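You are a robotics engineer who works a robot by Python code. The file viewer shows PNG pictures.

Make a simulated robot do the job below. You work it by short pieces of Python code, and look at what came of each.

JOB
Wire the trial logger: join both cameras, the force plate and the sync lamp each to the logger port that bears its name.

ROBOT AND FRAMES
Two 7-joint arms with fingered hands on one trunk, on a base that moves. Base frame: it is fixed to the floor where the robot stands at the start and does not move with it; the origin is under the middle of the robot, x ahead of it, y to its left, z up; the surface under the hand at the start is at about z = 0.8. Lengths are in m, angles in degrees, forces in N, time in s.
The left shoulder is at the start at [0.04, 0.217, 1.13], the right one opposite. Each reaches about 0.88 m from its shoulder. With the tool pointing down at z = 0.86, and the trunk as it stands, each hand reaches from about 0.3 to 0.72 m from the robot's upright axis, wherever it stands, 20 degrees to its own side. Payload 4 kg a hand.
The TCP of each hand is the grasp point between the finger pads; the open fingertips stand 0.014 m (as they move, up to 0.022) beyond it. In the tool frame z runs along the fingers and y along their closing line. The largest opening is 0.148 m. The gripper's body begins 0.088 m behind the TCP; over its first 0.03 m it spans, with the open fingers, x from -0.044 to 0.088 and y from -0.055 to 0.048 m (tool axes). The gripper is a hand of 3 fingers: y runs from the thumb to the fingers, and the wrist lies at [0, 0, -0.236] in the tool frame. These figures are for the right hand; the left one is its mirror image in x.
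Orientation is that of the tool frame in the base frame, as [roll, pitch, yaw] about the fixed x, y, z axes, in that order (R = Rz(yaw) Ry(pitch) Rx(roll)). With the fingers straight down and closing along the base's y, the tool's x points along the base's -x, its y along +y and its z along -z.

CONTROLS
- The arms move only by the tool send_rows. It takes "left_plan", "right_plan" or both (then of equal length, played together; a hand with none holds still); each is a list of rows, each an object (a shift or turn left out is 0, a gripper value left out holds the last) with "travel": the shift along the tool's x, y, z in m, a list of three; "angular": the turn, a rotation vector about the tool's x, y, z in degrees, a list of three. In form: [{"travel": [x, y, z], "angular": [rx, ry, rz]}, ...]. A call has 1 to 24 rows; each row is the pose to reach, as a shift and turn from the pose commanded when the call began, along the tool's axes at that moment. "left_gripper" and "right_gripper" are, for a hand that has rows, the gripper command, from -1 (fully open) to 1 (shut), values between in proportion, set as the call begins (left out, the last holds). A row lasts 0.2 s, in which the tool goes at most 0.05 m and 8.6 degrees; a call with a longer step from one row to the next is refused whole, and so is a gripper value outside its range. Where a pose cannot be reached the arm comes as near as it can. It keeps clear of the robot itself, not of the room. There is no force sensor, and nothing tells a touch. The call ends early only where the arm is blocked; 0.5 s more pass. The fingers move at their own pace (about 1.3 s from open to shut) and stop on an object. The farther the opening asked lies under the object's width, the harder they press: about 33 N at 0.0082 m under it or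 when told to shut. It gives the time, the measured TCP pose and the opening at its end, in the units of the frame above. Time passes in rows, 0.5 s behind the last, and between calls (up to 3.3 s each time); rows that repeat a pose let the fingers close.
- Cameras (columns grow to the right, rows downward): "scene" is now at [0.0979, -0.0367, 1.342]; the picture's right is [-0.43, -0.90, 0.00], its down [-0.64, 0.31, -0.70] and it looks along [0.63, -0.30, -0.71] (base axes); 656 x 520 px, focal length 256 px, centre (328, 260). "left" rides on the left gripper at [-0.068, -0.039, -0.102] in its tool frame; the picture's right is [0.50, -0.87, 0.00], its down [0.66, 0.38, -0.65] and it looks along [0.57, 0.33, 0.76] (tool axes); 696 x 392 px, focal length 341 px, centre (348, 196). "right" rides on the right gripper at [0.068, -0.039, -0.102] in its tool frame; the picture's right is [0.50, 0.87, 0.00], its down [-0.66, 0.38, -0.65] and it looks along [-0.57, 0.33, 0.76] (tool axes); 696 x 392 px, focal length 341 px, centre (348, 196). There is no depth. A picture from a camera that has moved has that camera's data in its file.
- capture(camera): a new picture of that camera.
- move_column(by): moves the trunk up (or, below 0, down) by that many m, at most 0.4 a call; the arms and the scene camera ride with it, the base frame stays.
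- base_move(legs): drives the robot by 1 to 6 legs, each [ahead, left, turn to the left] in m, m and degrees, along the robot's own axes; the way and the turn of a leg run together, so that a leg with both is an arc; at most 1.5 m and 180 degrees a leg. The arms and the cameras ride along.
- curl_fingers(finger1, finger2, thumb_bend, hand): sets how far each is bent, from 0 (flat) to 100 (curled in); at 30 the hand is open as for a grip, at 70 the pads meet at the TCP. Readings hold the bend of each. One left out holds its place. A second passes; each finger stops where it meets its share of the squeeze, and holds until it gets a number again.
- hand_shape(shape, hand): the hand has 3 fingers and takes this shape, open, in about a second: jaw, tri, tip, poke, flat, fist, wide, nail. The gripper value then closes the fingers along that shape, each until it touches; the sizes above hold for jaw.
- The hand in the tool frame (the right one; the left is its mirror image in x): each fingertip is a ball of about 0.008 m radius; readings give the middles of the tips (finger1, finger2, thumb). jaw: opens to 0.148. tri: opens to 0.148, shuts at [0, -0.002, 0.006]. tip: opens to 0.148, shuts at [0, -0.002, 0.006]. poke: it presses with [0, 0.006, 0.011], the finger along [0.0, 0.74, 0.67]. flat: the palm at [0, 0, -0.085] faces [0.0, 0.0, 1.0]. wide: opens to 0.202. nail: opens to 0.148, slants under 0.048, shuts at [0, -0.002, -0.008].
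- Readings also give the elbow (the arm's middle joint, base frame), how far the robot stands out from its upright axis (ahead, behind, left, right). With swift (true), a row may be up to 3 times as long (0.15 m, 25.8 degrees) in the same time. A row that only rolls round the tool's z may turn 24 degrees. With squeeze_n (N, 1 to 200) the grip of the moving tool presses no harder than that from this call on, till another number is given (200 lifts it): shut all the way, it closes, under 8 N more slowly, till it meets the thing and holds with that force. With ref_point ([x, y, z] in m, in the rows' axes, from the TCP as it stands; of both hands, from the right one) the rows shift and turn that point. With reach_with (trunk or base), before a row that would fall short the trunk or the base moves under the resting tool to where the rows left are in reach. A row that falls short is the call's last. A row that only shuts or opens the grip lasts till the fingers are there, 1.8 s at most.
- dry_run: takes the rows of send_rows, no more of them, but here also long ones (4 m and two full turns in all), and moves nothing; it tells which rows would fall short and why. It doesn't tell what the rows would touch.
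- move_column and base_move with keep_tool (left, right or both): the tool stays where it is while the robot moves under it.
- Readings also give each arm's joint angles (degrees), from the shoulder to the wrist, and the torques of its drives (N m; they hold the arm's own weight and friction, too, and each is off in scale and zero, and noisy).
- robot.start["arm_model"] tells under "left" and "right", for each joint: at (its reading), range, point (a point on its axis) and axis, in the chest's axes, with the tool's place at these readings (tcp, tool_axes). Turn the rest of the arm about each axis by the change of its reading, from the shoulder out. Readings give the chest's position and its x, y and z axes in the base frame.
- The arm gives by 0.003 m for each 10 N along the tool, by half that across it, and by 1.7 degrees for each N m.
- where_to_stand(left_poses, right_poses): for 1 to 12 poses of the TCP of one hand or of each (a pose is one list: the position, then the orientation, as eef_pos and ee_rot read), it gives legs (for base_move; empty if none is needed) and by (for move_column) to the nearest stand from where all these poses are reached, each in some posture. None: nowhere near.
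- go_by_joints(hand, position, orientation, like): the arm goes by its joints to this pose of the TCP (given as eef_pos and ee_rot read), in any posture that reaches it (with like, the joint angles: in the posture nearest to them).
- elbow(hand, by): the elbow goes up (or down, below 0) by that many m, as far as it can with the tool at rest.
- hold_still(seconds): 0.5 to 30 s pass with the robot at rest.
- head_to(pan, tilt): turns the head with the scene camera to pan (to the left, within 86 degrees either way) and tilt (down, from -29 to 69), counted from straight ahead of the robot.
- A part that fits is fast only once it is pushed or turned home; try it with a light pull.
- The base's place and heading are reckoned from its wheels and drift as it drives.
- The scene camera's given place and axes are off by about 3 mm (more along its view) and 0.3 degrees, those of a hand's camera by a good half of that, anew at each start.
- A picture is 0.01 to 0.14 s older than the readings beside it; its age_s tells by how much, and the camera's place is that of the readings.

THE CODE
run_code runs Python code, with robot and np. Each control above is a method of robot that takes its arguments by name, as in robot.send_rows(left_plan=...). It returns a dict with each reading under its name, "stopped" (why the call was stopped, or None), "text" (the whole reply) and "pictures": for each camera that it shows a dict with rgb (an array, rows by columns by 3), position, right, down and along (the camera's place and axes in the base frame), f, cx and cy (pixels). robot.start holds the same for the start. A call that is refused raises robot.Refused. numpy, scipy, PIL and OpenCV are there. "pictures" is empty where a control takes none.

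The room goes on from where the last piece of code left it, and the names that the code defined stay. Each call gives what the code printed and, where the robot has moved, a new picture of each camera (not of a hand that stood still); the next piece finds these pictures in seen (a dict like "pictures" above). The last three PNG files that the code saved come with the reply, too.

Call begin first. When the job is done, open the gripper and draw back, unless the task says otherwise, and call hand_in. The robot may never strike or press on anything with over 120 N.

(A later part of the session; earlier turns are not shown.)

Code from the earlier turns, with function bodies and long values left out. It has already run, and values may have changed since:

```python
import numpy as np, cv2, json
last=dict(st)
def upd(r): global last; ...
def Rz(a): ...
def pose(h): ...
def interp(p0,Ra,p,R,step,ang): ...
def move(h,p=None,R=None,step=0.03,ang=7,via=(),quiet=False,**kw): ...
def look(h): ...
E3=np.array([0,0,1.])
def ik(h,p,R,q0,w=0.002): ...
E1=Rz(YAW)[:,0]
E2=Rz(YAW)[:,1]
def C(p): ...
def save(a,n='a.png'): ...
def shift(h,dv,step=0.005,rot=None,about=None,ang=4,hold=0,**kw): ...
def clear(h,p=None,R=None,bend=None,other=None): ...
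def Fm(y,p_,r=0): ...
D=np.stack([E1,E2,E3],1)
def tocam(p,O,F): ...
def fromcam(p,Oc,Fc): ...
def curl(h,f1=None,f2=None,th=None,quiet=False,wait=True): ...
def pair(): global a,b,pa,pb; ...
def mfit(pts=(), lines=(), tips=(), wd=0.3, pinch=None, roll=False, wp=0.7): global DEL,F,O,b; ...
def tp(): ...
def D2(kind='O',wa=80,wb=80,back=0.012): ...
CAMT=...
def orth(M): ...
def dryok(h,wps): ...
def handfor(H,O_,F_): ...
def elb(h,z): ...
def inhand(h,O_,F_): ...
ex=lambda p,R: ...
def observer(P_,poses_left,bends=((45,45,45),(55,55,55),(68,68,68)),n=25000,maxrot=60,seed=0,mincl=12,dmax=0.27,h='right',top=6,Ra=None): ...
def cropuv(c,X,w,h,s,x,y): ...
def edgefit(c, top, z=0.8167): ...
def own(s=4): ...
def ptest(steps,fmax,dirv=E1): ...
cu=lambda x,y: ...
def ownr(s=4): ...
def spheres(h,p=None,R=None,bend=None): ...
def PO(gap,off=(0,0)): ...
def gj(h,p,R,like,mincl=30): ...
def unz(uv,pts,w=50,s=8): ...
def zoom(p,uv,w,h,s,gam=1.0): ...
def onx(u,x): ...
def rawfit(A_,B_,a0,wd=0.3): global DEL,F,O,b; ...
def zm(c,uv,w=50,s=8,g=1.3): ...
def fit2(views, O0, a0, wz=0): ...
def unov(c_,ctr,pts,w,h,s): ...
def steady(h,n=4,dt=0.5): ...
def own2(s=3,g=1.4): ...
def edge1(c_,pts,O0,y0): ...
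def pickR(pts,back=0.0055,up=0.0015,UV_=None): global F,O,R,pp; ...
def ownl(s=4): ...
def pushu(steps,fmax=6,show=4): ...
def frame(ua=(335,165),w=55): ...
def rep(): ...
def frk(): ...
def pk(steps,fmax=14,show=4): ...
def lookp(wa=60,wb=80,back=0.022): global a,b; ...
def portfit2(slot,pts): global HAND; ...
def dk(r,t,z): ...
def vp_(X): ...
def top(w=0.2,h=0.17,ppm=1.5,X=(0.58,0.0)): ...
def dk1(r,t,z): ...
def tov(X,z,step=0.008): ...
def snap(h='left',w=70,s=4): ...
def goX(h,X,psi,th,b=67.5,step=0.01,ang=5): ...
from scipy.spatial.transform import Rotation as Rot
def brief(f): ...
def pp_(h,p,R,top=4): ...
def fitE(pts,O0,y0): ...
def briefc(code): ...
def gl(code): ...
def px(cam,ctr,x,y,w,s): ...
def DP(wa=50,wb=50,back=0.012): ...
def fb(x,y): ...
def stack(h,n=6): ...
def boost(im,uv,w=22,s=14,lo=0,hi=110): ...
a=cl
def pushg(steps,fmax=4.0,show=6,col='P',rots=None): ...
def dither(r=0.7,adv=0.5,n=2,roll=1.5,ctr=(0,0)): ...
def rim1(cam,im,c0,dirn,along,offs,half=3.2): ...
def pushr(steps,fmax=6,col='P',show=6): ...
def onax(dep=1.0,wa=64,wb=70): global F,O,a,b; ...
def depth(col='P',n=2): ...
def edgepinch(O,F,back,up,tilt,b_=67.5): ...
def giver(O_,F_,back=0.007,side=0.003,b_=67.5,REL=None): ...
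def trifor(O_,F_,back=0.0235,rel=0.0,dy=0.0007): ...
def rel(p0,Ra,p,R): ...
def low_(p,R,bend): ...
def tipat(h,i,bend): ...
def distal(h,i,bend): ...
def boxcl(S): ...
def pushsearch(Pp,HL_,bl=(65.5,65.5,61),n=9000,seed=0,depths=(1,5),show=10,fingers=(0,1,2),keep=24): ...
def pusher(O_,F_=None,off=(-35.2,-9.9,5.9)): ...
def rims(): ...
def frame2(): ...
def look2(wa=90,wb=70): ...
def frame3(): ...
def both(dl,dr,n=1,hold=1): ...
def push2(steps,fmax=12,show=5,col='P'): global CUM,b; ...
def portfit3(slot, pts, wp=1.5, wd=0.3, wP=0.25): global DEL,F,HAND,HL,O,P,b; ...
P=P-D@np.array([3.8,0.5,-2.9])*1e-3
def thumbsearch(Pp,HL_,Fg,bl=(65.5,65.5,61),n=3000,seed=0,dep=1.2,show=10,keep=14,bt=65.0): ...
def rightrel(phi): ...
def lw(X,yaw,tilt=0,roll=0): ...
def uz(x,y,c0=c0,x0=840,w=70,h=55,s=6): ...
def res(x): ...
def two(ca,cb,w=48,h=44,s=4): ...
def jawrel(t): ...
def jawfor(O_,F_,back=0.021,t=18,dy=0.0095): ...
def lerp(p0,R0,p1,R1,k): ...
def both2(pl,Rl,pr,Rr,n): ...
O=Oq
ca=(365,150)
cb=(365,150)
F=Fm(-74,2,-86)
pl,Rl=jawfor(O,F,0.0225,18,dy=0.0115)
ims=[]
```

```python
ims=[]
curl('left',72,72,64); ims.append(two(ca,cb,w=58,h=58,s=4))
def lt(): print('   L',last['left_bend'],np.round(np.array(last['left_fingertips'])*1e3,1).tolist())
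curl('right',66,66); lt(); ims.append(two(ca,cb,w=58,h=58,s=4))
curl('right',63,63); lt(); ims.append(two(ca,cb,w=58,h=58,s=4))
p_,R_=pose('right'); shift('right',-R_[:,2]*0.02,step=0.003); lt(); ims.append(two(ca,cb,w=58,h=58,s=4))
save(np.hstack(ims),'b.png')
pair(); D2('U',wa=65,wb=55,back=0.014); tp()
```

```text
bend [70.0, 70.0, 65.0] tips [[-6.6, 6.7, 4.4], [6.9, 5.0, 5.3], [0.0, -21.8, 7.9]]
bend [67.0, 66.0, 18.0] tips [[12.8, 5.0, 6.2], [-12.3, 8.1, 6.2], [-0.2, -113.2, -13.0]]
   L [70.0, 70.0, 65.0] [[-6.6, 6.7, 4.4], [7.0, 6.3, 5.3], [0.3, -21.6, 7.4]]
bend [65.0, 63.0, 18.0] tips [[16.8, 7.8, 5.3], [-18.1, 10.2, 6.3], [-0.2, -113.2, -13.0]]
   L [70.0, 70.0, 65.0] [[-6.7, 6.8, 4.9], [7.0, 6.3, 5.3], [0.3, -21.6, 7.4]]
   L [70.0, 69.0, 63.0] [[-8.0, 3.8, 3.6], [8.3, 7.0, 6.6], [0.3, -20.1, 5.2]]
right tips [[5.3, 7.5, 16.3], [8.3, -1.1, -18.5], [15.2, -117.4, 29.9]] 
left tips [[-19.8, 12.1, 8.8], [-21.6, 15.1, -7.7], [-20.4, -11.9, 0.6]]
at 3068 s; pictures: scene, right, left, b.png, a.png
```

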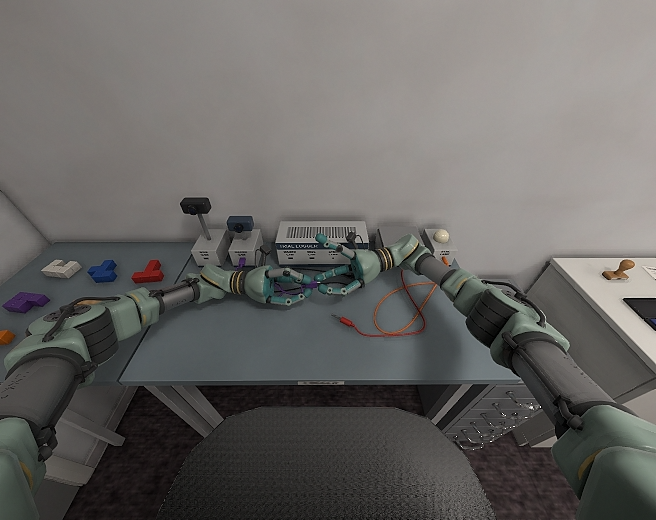

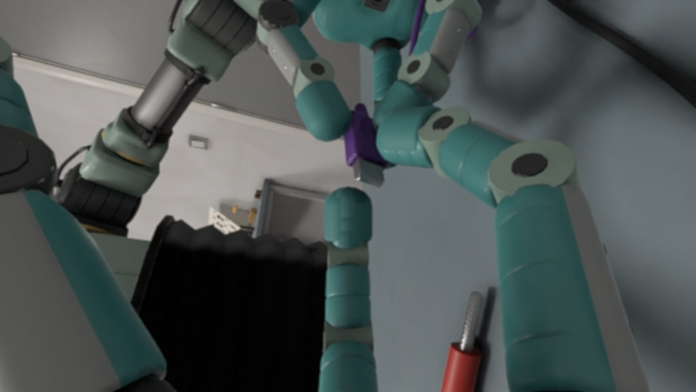

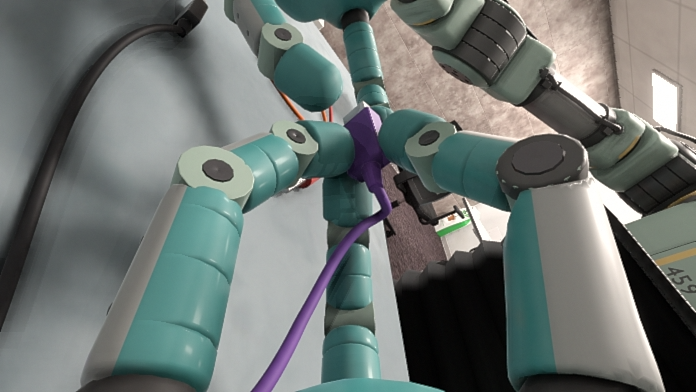

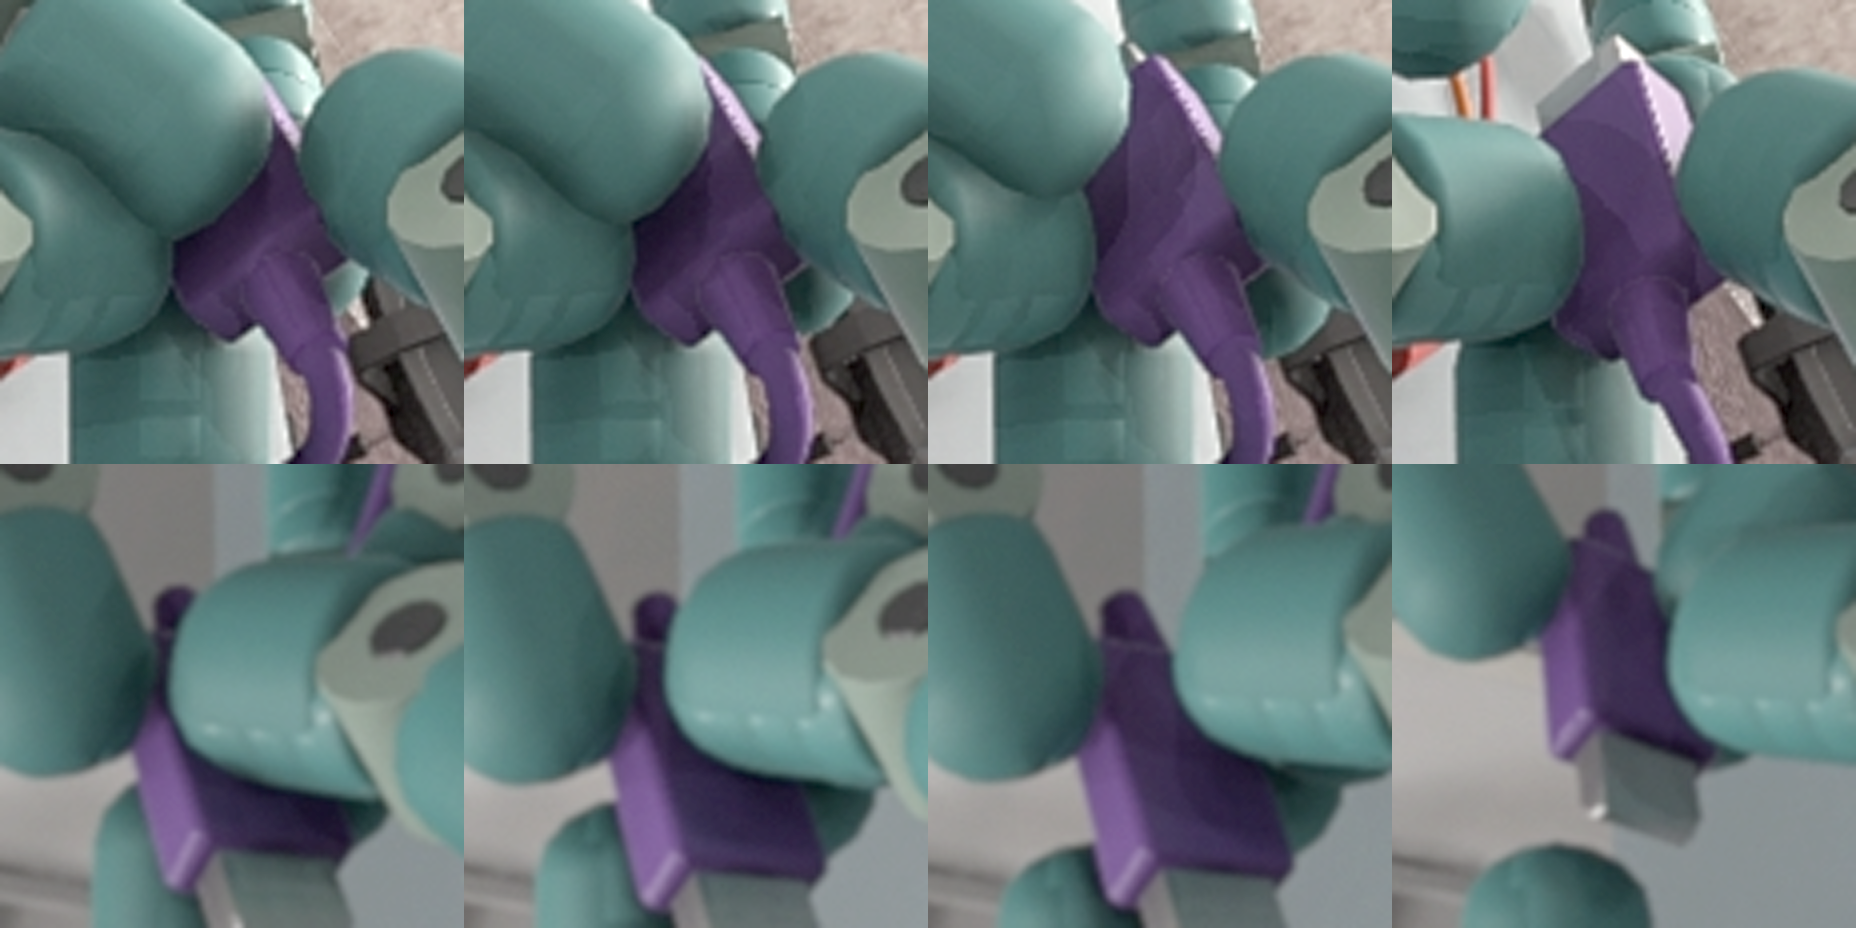

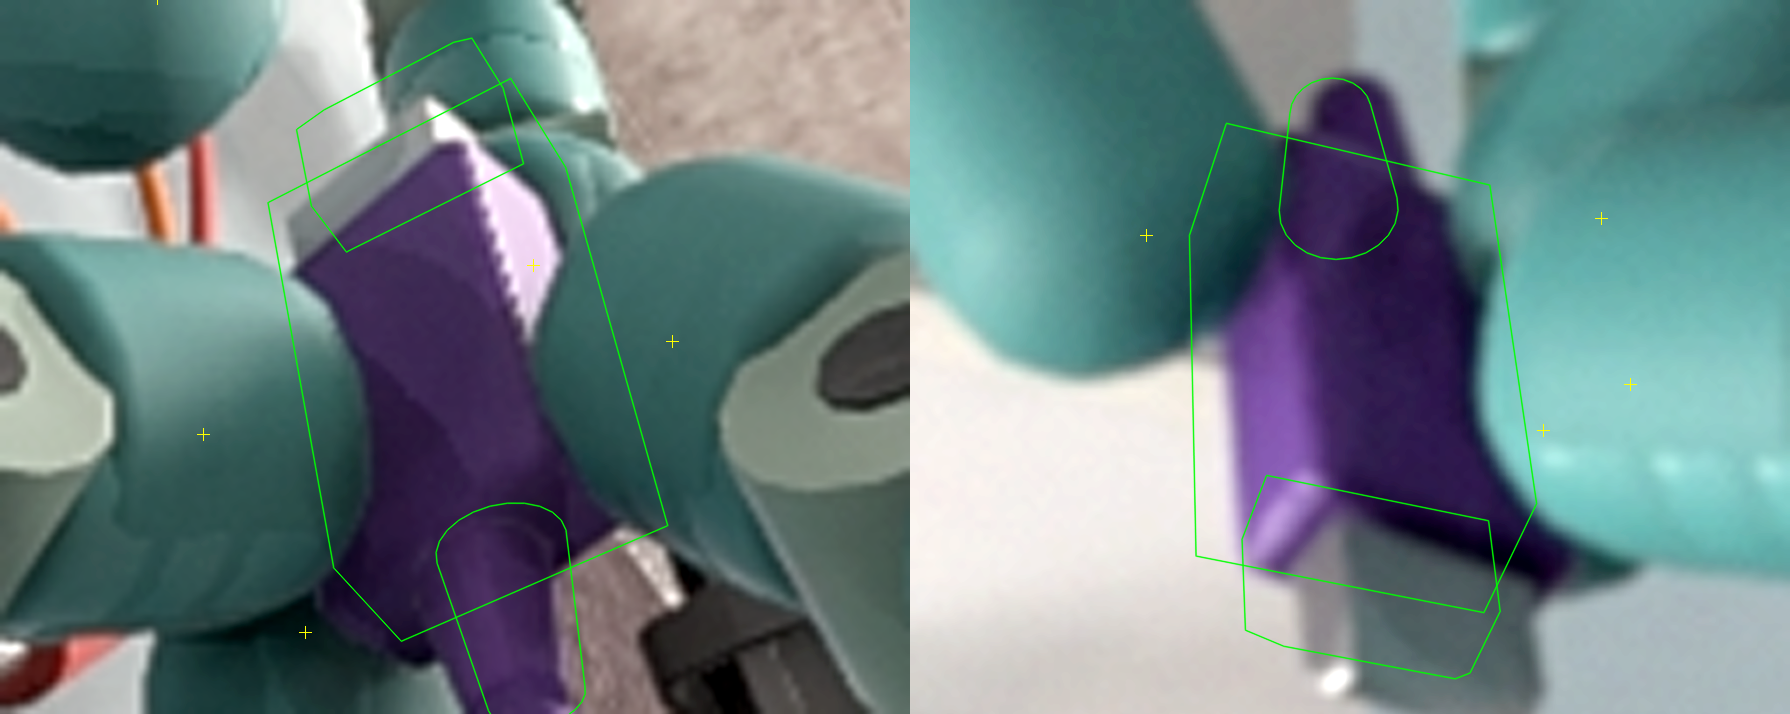

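```python
p_,R_=pose('right'); curl('right',58,58); shift('right',-R_[:,2]*0.012,step=0.004); lt()
F=Fm(-80,-3,-98); O=O+F@np.array([-0.001,0.001,-0.002])
pair(); D2('U',wa=65,wb=50,back=0.014); tp()
```

```text
bend [57.0, 57.0, 19.0] tips [[27.8, 16.6, 5.8], [-28.2, 15.8, 6.4], [-0.2, -113.2, -13.0]]
   L [70.0, 69.0, 63.0] [[-8.0, 3.8, 3.6], [8.3, 7.0, 6.6], [0.3, -20.1, 5.2]]
right tips [[16.7, 4.1, 31.2], [22.1, 1.2, -24.5], [14.7, -128.0, 8.1]] 
left tips [[-18.0, 10.8, 12.7], [-18.8, 17.4, -2.8], [-20.4, -10.7, -0.4]]
at 3071 s; pictures: scene, right, a.png
```

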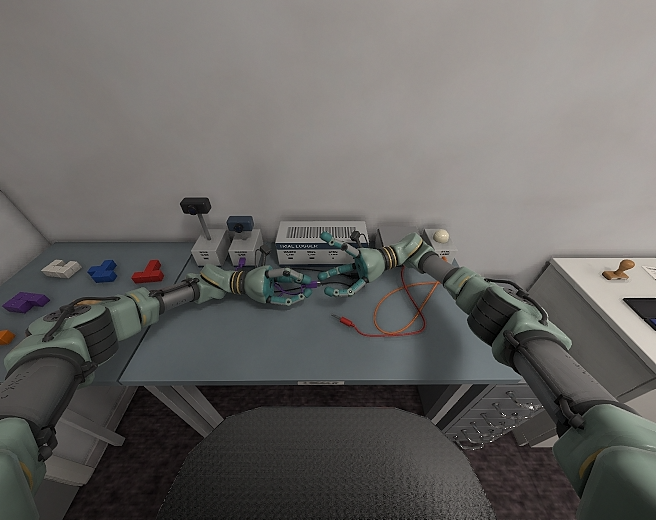

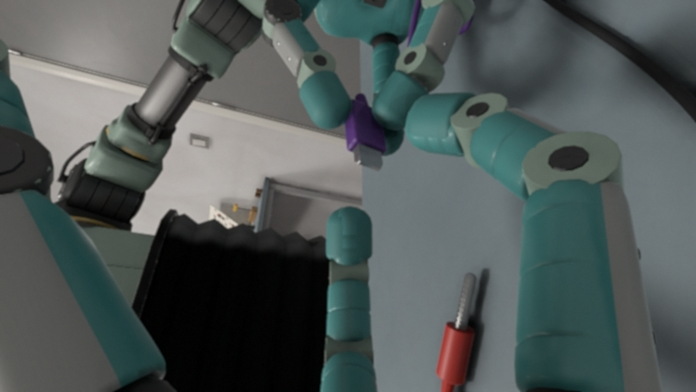

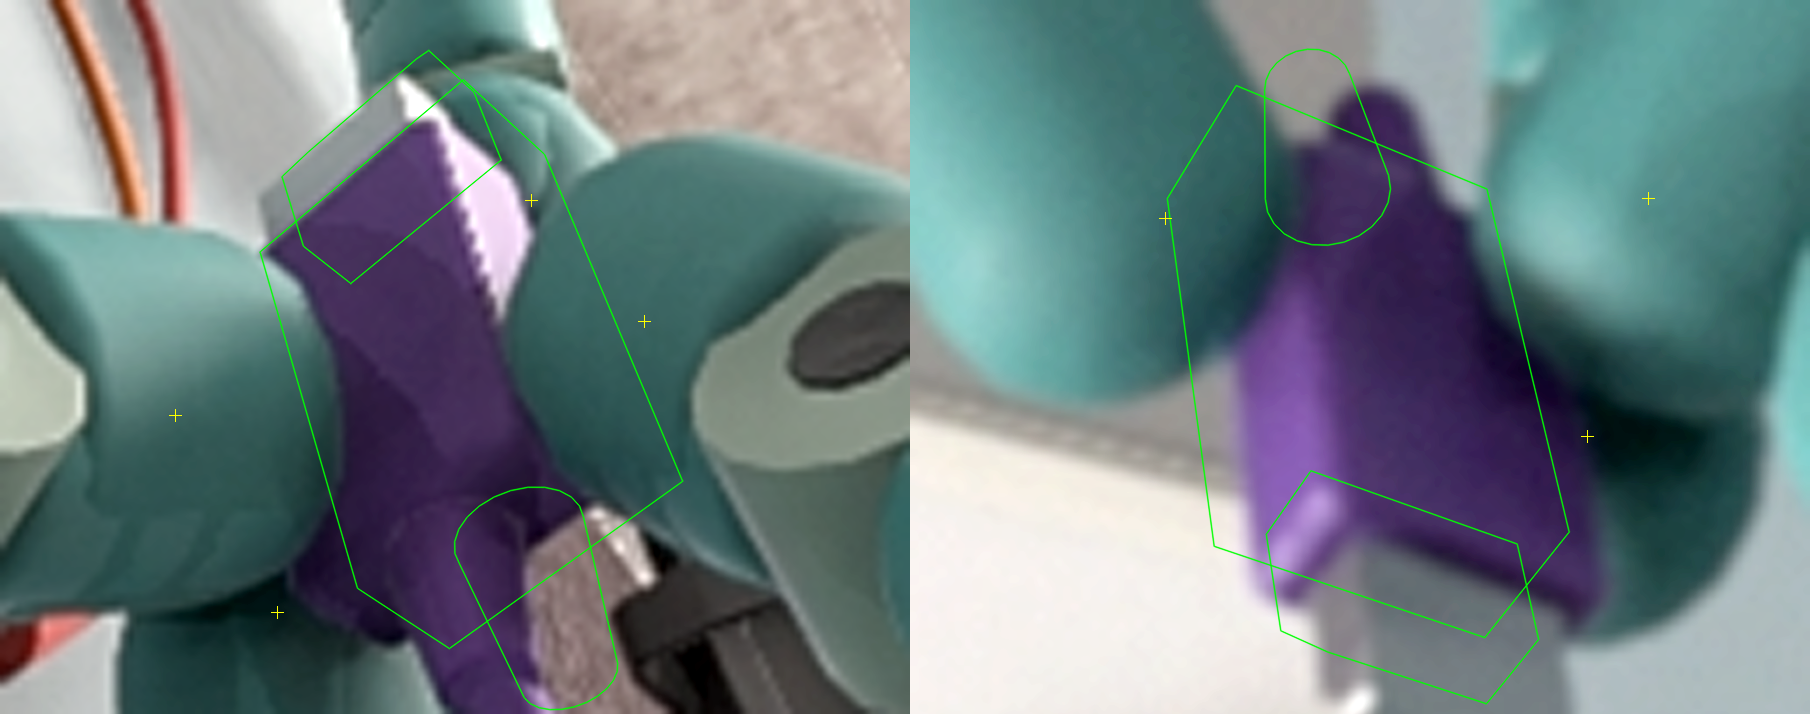

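```python
mfit([(268,248,(0,7.7,3.7)),(437,120,(0,-7.7,3.7)),(520,190,(0,-7.7,-3.7)),(288,580,(-28,7.7,3.7)),(385,645,(-28,7.7,-3.7)),(398,78,(9.5,-6,2.25),0.5),(260,198,(9.5,6,2.25),0.5),
      (1335,495,(0,-7.7,3.7)),(1265,605,(0,-7.7,-3.7)),(1608,585,(0,7.7,3.7)),(1295,150,(-28,-7.7,3.7),0.6),(1378,120,(-38,0,0),0.5)],roll=True,wd=0.4)
HL=inhand('left',O,F); HAND=tocam(a,O,F); print(np.round(F.T@pose('left')[1],2))
pl,Rl=handfor(HL,P-E1*0.0095,D); print(clear('left',pl,Rl))
D2('U',wa=65,wb=50,back=0.014)
```

```text
d [-1.4 -2.3  0.1] dO [-3.2 -3.6 -2.9] ypr [-83.7  -0.1 -95. ] res [-2.9  1.9  1.2 -0.3 -0.7  0.3  1.8  0.  -0.6 -0.1  1.1 -1.3  0.5 -2.1 -0.4  0.8 -0.  -0.7 -0.5  0.8  0.9 -1.1  0.8 -0.3]
right tips [[13.0, 3.3, 33.5], [22.5, -2.2, -21.4], [18.2, -129.7, 17.7]] 
left tips [[-22.8, 7.4, 13.9], [-22.8, 13.2, -2.0], [-23.4, -14.8, 1.8]]
[[-0.19  0.03  0.98]
 [ 0.16  0.99  0.  ]
 [-0.97  0.16 -0.19]]
{'desk': 7, 'L1': 23, 'other': 43}
at 3071 s; pictures: a.png
```

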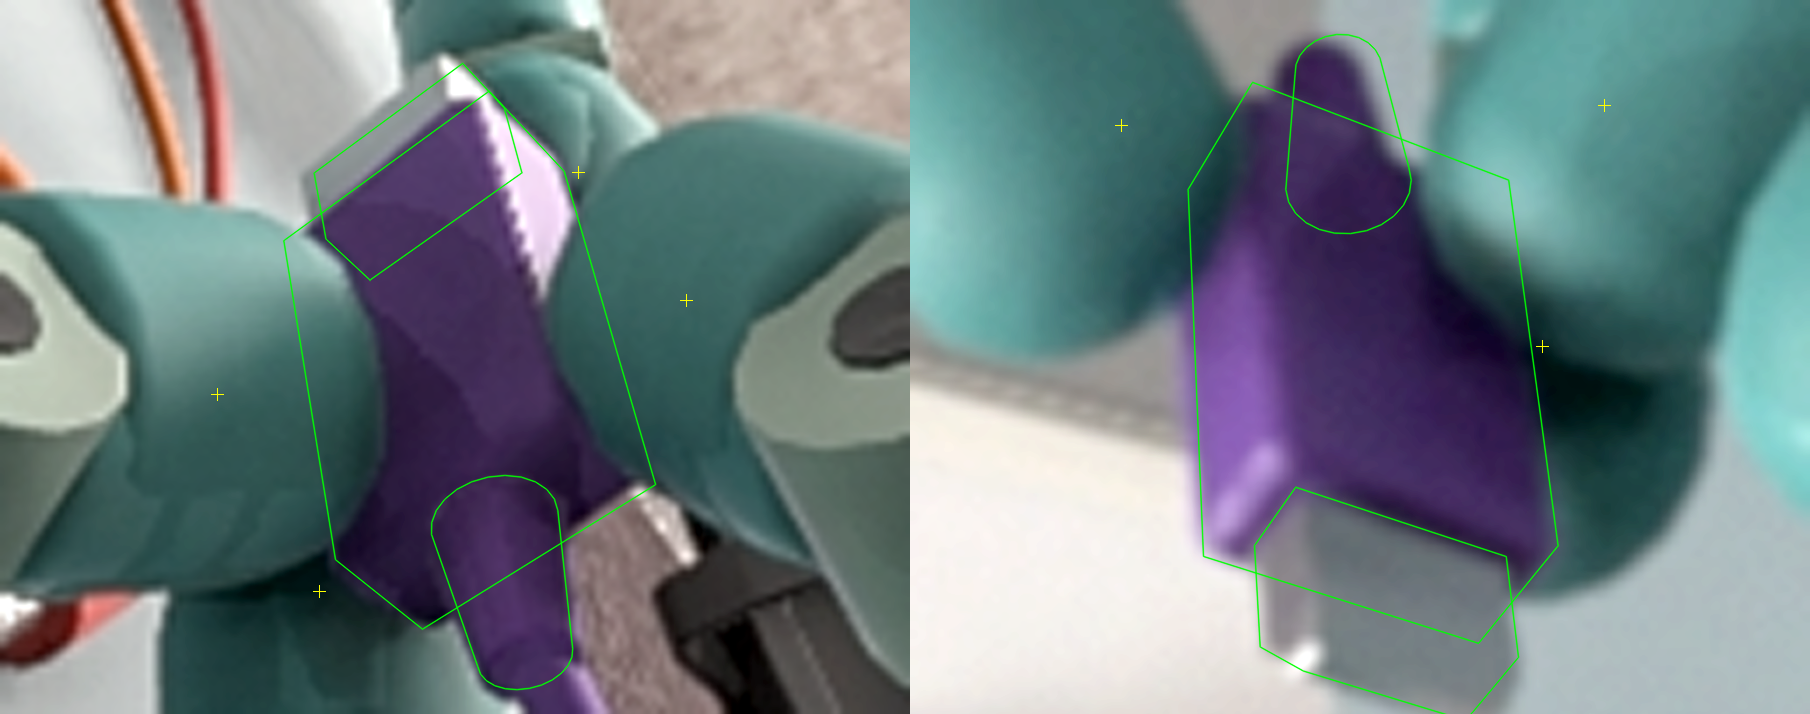

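```python
ca=(365,140);cb=(362,130)
ims=[two(ca,cb,w=50,h=50,s=5)]
curl('left',th=65.6); ims.append(two(ca,cb,w=50,h=50,s=5))
upd(robot.hold_still(seconds=2)); lt(); ims.append(two(ca,cb,w=50,h=50,s=5))
save(np.hstack(ims),'a.png')
```

```text
bend [71.0, 67.0, 66.0] tips [[-8.3, 2.4, 2.7], [8.5, 10.1, 6.4], [0.0, -16.4, 6.8]]
   L [71.0, 67.0, 66.0] [[-8.3, 2.4, 2.7], [8.5, 10.1, 6.4], [0.0, -16.4, 6.8]]
at 3078 s; pictures: scene, left, a.png
```

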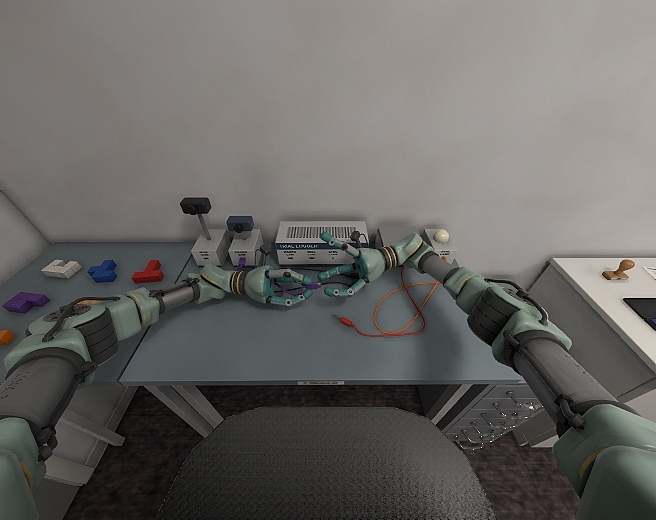

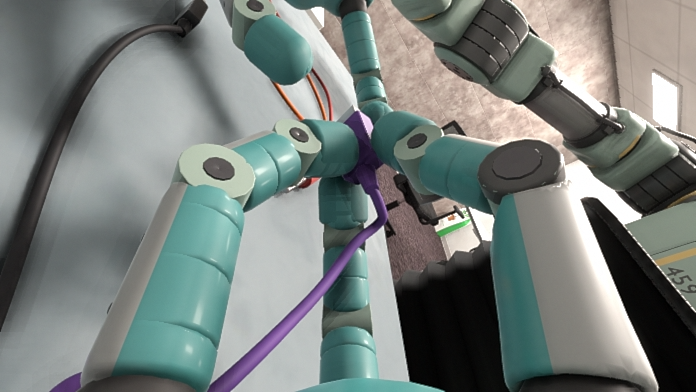

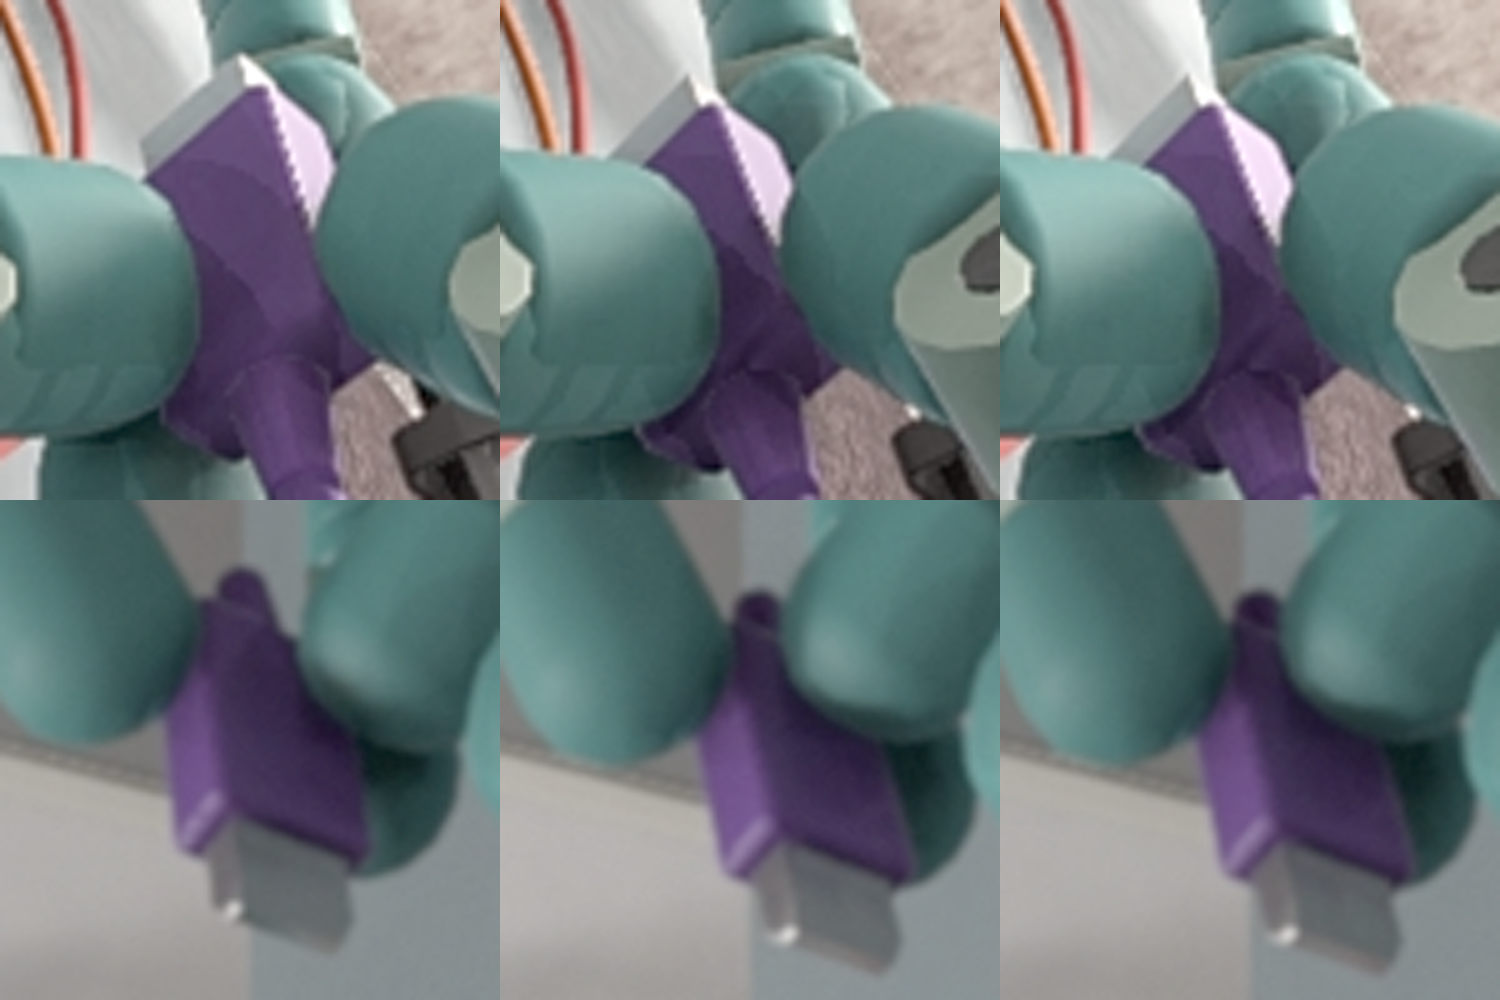

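```python
p_,R_=pose('right'); shift('right',-R_[:,2]*0.05+E3*0.04-E1*0.02,step=0.015); print(clear('right'))
Q=O-F[:,0]*0.023+F[:,1]*0.0028
F=F@Rz(4); O=Q+F[:,0]*0.023
HL=inhand('left',O,F); HAND=tocam(C(look('left')),O,F)
X0=O.copy(); X1=PO(45,(0,15))
wps=[handfor(HL,X0+(X1-X0)*k+E3*dz,Fm(*ypr)) for k,dz,ypr in [(0.05,0.0,(-70,-4,-88)),(0.2,0.0,(-58,-4,-75)),(0.4,0.005,(-45,-3,-55)),(0.6,0.01,(-30,-2,-35)),(0.8,0.008,(-15,-1,-15)),(1,0,(0,0,0))]]+[handfor(HL,PO(22,(0,3)),D)]
for w_ in wps: print(clear('left',*w_))
print(dryok('left',wps))
```

```text
{'desk': 99, 'FP': 55, 'other': 68}
{'desk': 23, 'L1': 89, 'other': 72}
{'desk': 28, 'L1': 105, 'other': 80}
{'desk': 25, 'L1': 102, 'other': 89}
{'desk': 27, 'L1': 98, 'other': 94}
{'desk': 26, 'L1': 86, 'other': 98}
{'desk': 20, 'L1': 69, 'other': 82}
{'desk': 8, 'L1': 46, 'other': 74}
True
at 3080 s; pictures: scene, right
```

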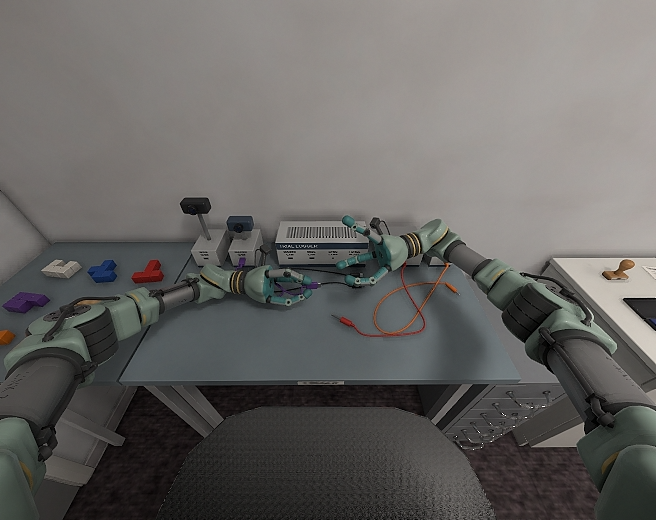

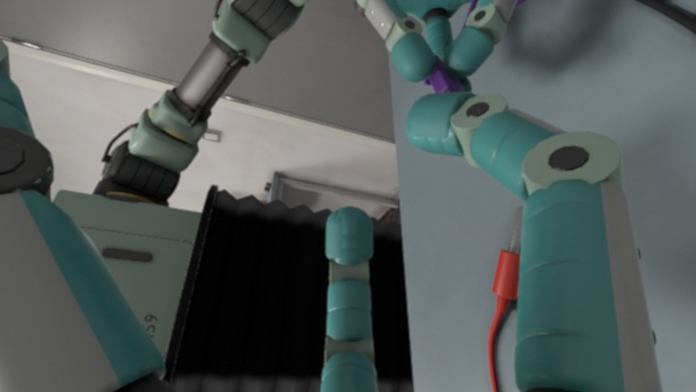

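```python
elb('left',1.08)
ims=[]
for i,w_ in enumerate(wps[:6]):
    move('left',w_[0],w_[1],step=0.008,ang=3.5,quiet=True)
    print(i,last['left_elbow'],last['left_joint angles'],last['left_bend'],last.get('stopped'))
    ims.append(zoom(C(look('left')),(365,140),50,50,3))
    if last.get('stopped'): break
    if last['left_elbow'][2]<0.97: elb('left',1.02)
save(np.hstack(ims),'a.png')
```

```text
elbow [0.4074, 0.156, 1.0796] [83.3, 26.0, -139.1, 62.8, 16.3, 88.9, -171.5]
0 [0.3729, 0.2301, 1.0635] [78.2, 39.6, -121.4, 82.5, 23.1, 57.1, -173.1] [71.0, 67.0, 66.0] None
1 [0.3263, 0.2728, 1.0144] [63.4, 47.3, -96.5, 92.5, 18.3, 32.0, -173.9] [71.0, 67.0, 66.0] None
2 [0.2831, 0.2878, 0.9635] [45.8, 49.3, -71.4, 102.6, 5.0, 6.6, -173.6] [71.0, 67.0, 66.0] None
  elbow [0.2831, 0.2878, 0.9635] [45.8, 49.3, -71.4, 102.5, 4.9, 6.7, -173.6]
3 [0.2696, 0.2811, 0.949] [41.4, 48.2, -67.8, 112.3, -12.4, -23.1, -161.9] [71.0, 67.0, 66.0] None
  elbow [0.311, 0.2858, 1.0128] [61.1, 50.1, -95.3, 112.3, -34.6, -33.3, -124.1]
4 [0.3418, 0.2506, 1.0084] [64.2, 43.5, -101.3, 117.0, -10.3, -67.4, -143.4] [71.0, 67.0, 66.0] None
5 [0.3578, 0.1977, 0.9771] [59.9, 34.0, -97.3, 113.2, 3.9, -94.2, -151.4] [71.0, 67.0, 66.0] None
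at 3098 s; pictures: scene, left, a.png
```

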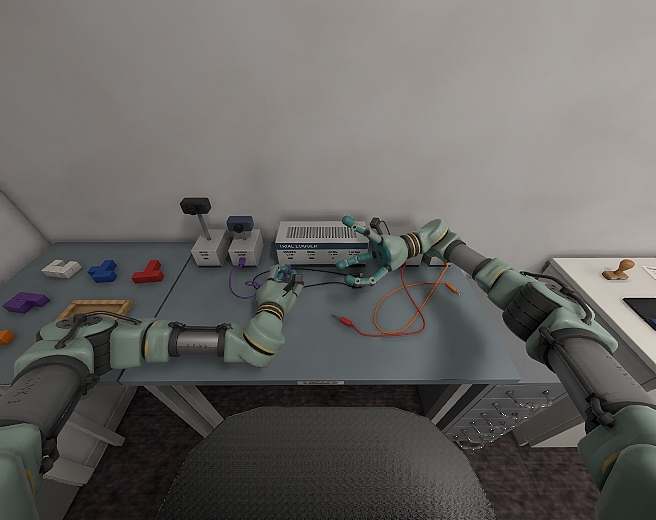

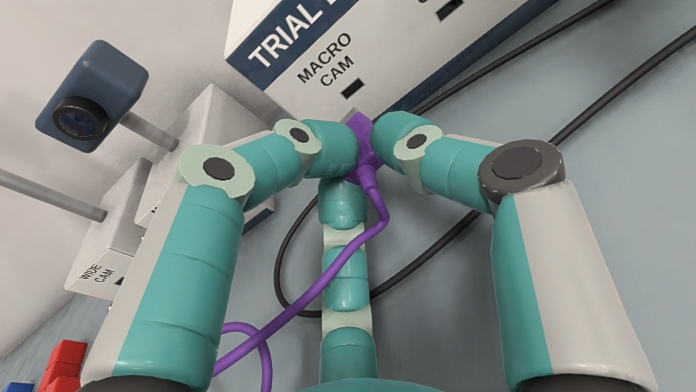

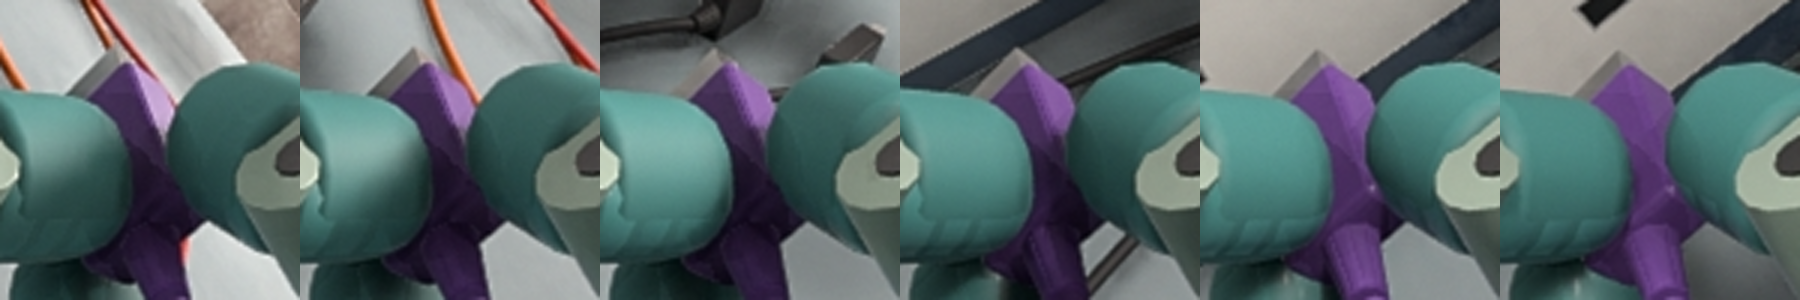

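```python
elb('left',1.02)
move('left',*wps[6],step=0.006,ang=3)
OB=observer(P,[handfor(HL,PO(g),D) for g in (-9,3,22)],n=20000,maxrot=70)
```

```text
elbow [0.3848, 0.1825, 1.0264] [71.8, 31.3, -113.5, 113.1, 10.5, -100.7, -136.3]
left at [ 0.6404 -0.1063  0.8479] err mm [1.1 0.3 0.2] deg [-0.2 -0.2  0.1] q [72.4, 30.0, -114.8, 107.3, 8.3, -95.2, -135.8]
258 [ 0.597 -0.215  0.846] (68, 68, 68) d 0.235 az 77 el 11 rot 71 [203.  47.] {'desk': 17, 'L1': 30}
263 [ 0.623 -0.244  0.932] (68, 68, 68) d 0.259 az 71 el 6 rot 83 [570.  56.] {'desk': 26, 'L1': 54}
266 [ 0.615 -0.184  0.918] (68, 68, 68) d 0.228 az 82 el 38 rot 33 [513. 102.] {'desk': 75, 'L1': 29}
272 [ 0.582 -0.238  0.866] (68, 68, 68) d 0.251 az 81 el 12 rot 96 [106.  93.] {'desk': 44, 'L1': 20}
272 [ 0.622 -0.197  0.887] (55, 55, 55) d 0.230 az 78 el 22 rot 54 [370.  57.] {'desk': 40, 'L1': 34}
272 [ 0.645 -0.234  0.953] (68, 68, 68) d 0.256 az 71 el 14 rot 86 [602. 131.] {'desk': 59, 'L1': 42}
at 3101 s; pictures: scene, left
```

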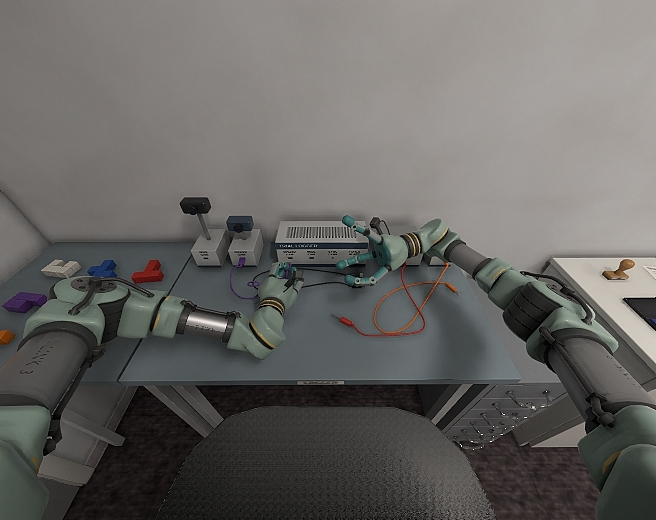

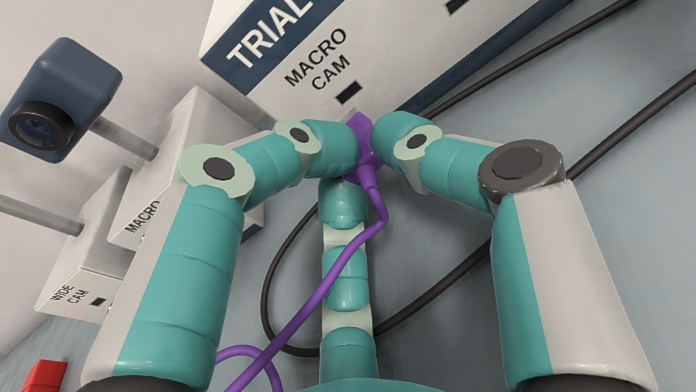

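```python
def obs2(P_,SL_,starts,mincl=10,it=1200,seed=0,wel=1.0,h='right'):
    rng=np.random.default_rng(seed);c,M=CAMT[h];M=orth(M);T=P_-E1*0.008;out=[]
    def ev(p,R,bend):
        cp=p+R@c;v=cp-T;d=np.linalg.norm(v);v=v/d;x=(R@M).T@(-v)
        if x[2]<0.3: return 1e9,None
        u=np.array([348,196])+341*x[:2]/x[2]; vD=v@D
        el=np.degrees(np.arcsin(vD[2]));az=np.degrees(np.arctan2(-vD[1],-vD[0]))
        pen=max(0,80-u[0],u[0]-616,55-u[1],u[1]-335)*3+max(0,az-82,66-az)*10
        S=spheres(h,p,R,bend)
        t=np.clip((S[:36,:3]-cp)@(-v),0,d);occ=((np.linalg.norm(S[:36,:3]-cp+np.outer(t,v),axis=1)-0.012)/np.maximum(t,0.03)).min()*d
        pen+=max(0,0.02-occ)*2e4
        o=(np.linalg.norm(S[:,None,:3]-SL_[None,:,:3],axis=2)-S[:,None,3]-SL_[None,:,3]).min()
        cl=min(boxcl(S),(S[:,2]-S[:,3]).min()-0.808,o)
        pen+=max(0,mincl*1e-3-cl)*2e4
        return d*x[2]*1000+wel*max(el,8)+pen,(d,az,el,u,cl,occ)
    for p,R,bend in starts:
        s,e=ev(p,R,bend)
        for k in range(it):
            p2=p+rng.normal(size=3)*0.004;R2=Rot.from_rotvec(rng.normal(size=3)*0.03).as_matrix()@R;s2,e2=ev(p2,R2,bend)
            if s2<s: s,e,p,R=s2,e2,p2,R2
        q_,er,m_=ik(h,p,R,np.array(last[h+'_joint angles']))
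        print(round(s),np.round(p,3),bend,'d %.3f az %d el %d'%e[:3],np.round(e[3]),'cl %.0f'%(e[4]*1e3),'z',np.round(R[:,2]@D,2),np.round(q_),round(er,3),round(m_))
        out.append((p,R,bend,q_))
    return out
SL_=np.vstack([spheres('left',*handfor(HL,PO(g),D)) for g in (-9,3,22)])
OB2=obs2(P,SL_,[(o[1],o[2],o[3]) for o in OB])
```

```text
162 [ 0.599 -0.185  0.838] (68, 68, 68) d 0.181 az 80 el 24 [81. 63.] cl 10 z [ 0.06  0.41 -0.91] [  82.   14.  -93.   70. -103.   71.    7.] 0.0 37
128 [ 0.677 -0.162  0.927] (68, 68, 68) d 0.156 az 73 el 5 [611.  54.] cl 11 z [0.77 0.61 0.21] [ 33.   6. -39.  80. -30.   1. -53.] 0.0 29
186 [ 0.606 -0.164  0.885] (68, 68, 68) d 0.188 az 81 el 31 [552.  69.] cl 10 z [-0.04  1.    0.03] [  53.   10.  -48.   41.  -68.   86. -141.] 0.0 31
151 [ 0.589 -0.179  0.858] (68, 68, 68) d 0.189 az 80 el 5 [85. 58.] cl 10 z [-0.24  0.77 -0.59] [ 74.  12. -80.  44. -78.  88. -13.] 0.0 35
188 [ 0.636 -0.171  0.881] (55, 55, 55) d 0.194 az 80 el 10 [416.  55.] cl 11 z [ 0.48  0.88 -0.05] [ 47.  23. -62.  79. -52.  19. -50.] 0.0 46
126 [ 0.678 -0.161  0.93 ] (68, 68, 68) d 0.157 az 77 el 7 [615.  57.] cl 11 z [0.72 0.66 0.21] [ 37.  10. -44.  78. -17.   5. -65.] 0.0 33
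at 3101 s; pictures: none, as the robot has not moved
```

```python
po,Ro,bo,qo=OB2[3]
curl('right',68,68,68)
ws=[(po+E3*0.05-E2*0.03-E1*0.01,Ro),(po,Ro)]
p_,R_=pose('right')
for q_ in interp(p_,R_,ws[0][0],Ro,0.02,10): print(clear('right',*q_),end=' ')
print(dryok('right',ws))
```

```text
bend [68.0, 68.0, 68.0] tips [[10.9, 5.6, 6.6], [-9.6, 5.9, 5.8], [0.8, -12.2, 5.6]]
{'desk': 99, 'L1': 53, 'other': 68} {'desk': 94, 'L1': 42, 'other': 64} {'desk': 90, 'L1': 32, 'other': 59} {'desk': 87, 'L1': 24, 'other': 55} {'desk': 85, 'L1': 18, 'other': 50} {'desk': 85, 'L1': 14, 'other': 45} {'desk': 85, 'L1': 13, 'other': 41} {'desk': 83, 'L1': 14, 'other': 37} {'desk': 83, 'L1': 17, 'other': 33} {'desk': 82, 'L1': 21, 'other': 29} True
at 3103 s; pictures: scene, right
```

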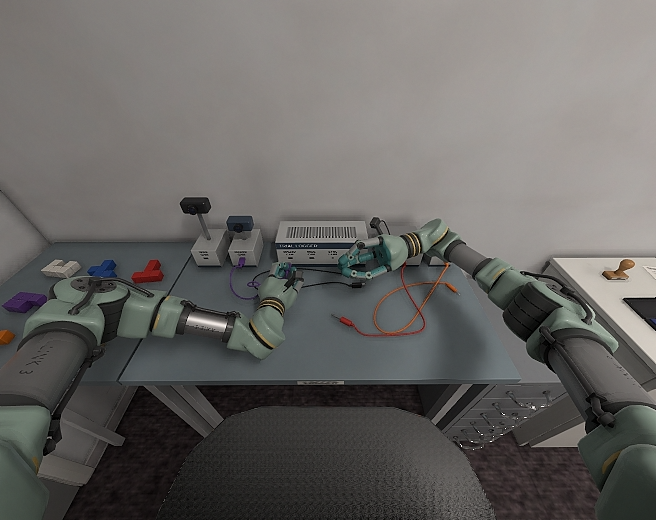

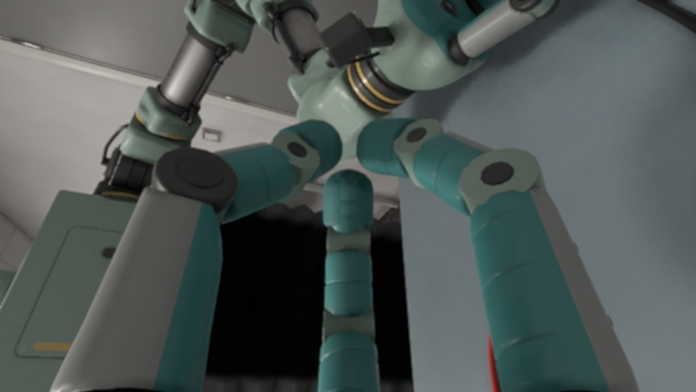

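```python
move('right',po-E1*0.003-E2*0.003,Ro,via=[(po+E3*0.05-E2*0.04-E1*0.02,Ro)],step=0.012,ang=5)
print(clear('right'),last['right_elbow'])
pair(); O,F=fromcam(a,*HAND)
DP(wa=50,wb=70,back=0.02)
```

```text
right at [ 0.5877 -0.1832  0.8577] err mm [ 1.5 -1.7 -0.1] deg [-0.2 -0.3  0. ] q [77.9, 13.8, -92.3, 48.0, -63.9, 81.7, -13.0]
{'desk': 33, 'L1': 12, 'other': 15} [0.3724, -0.4779, 1.0638]
at 3111 s; pictures: scene, right, a.png
```

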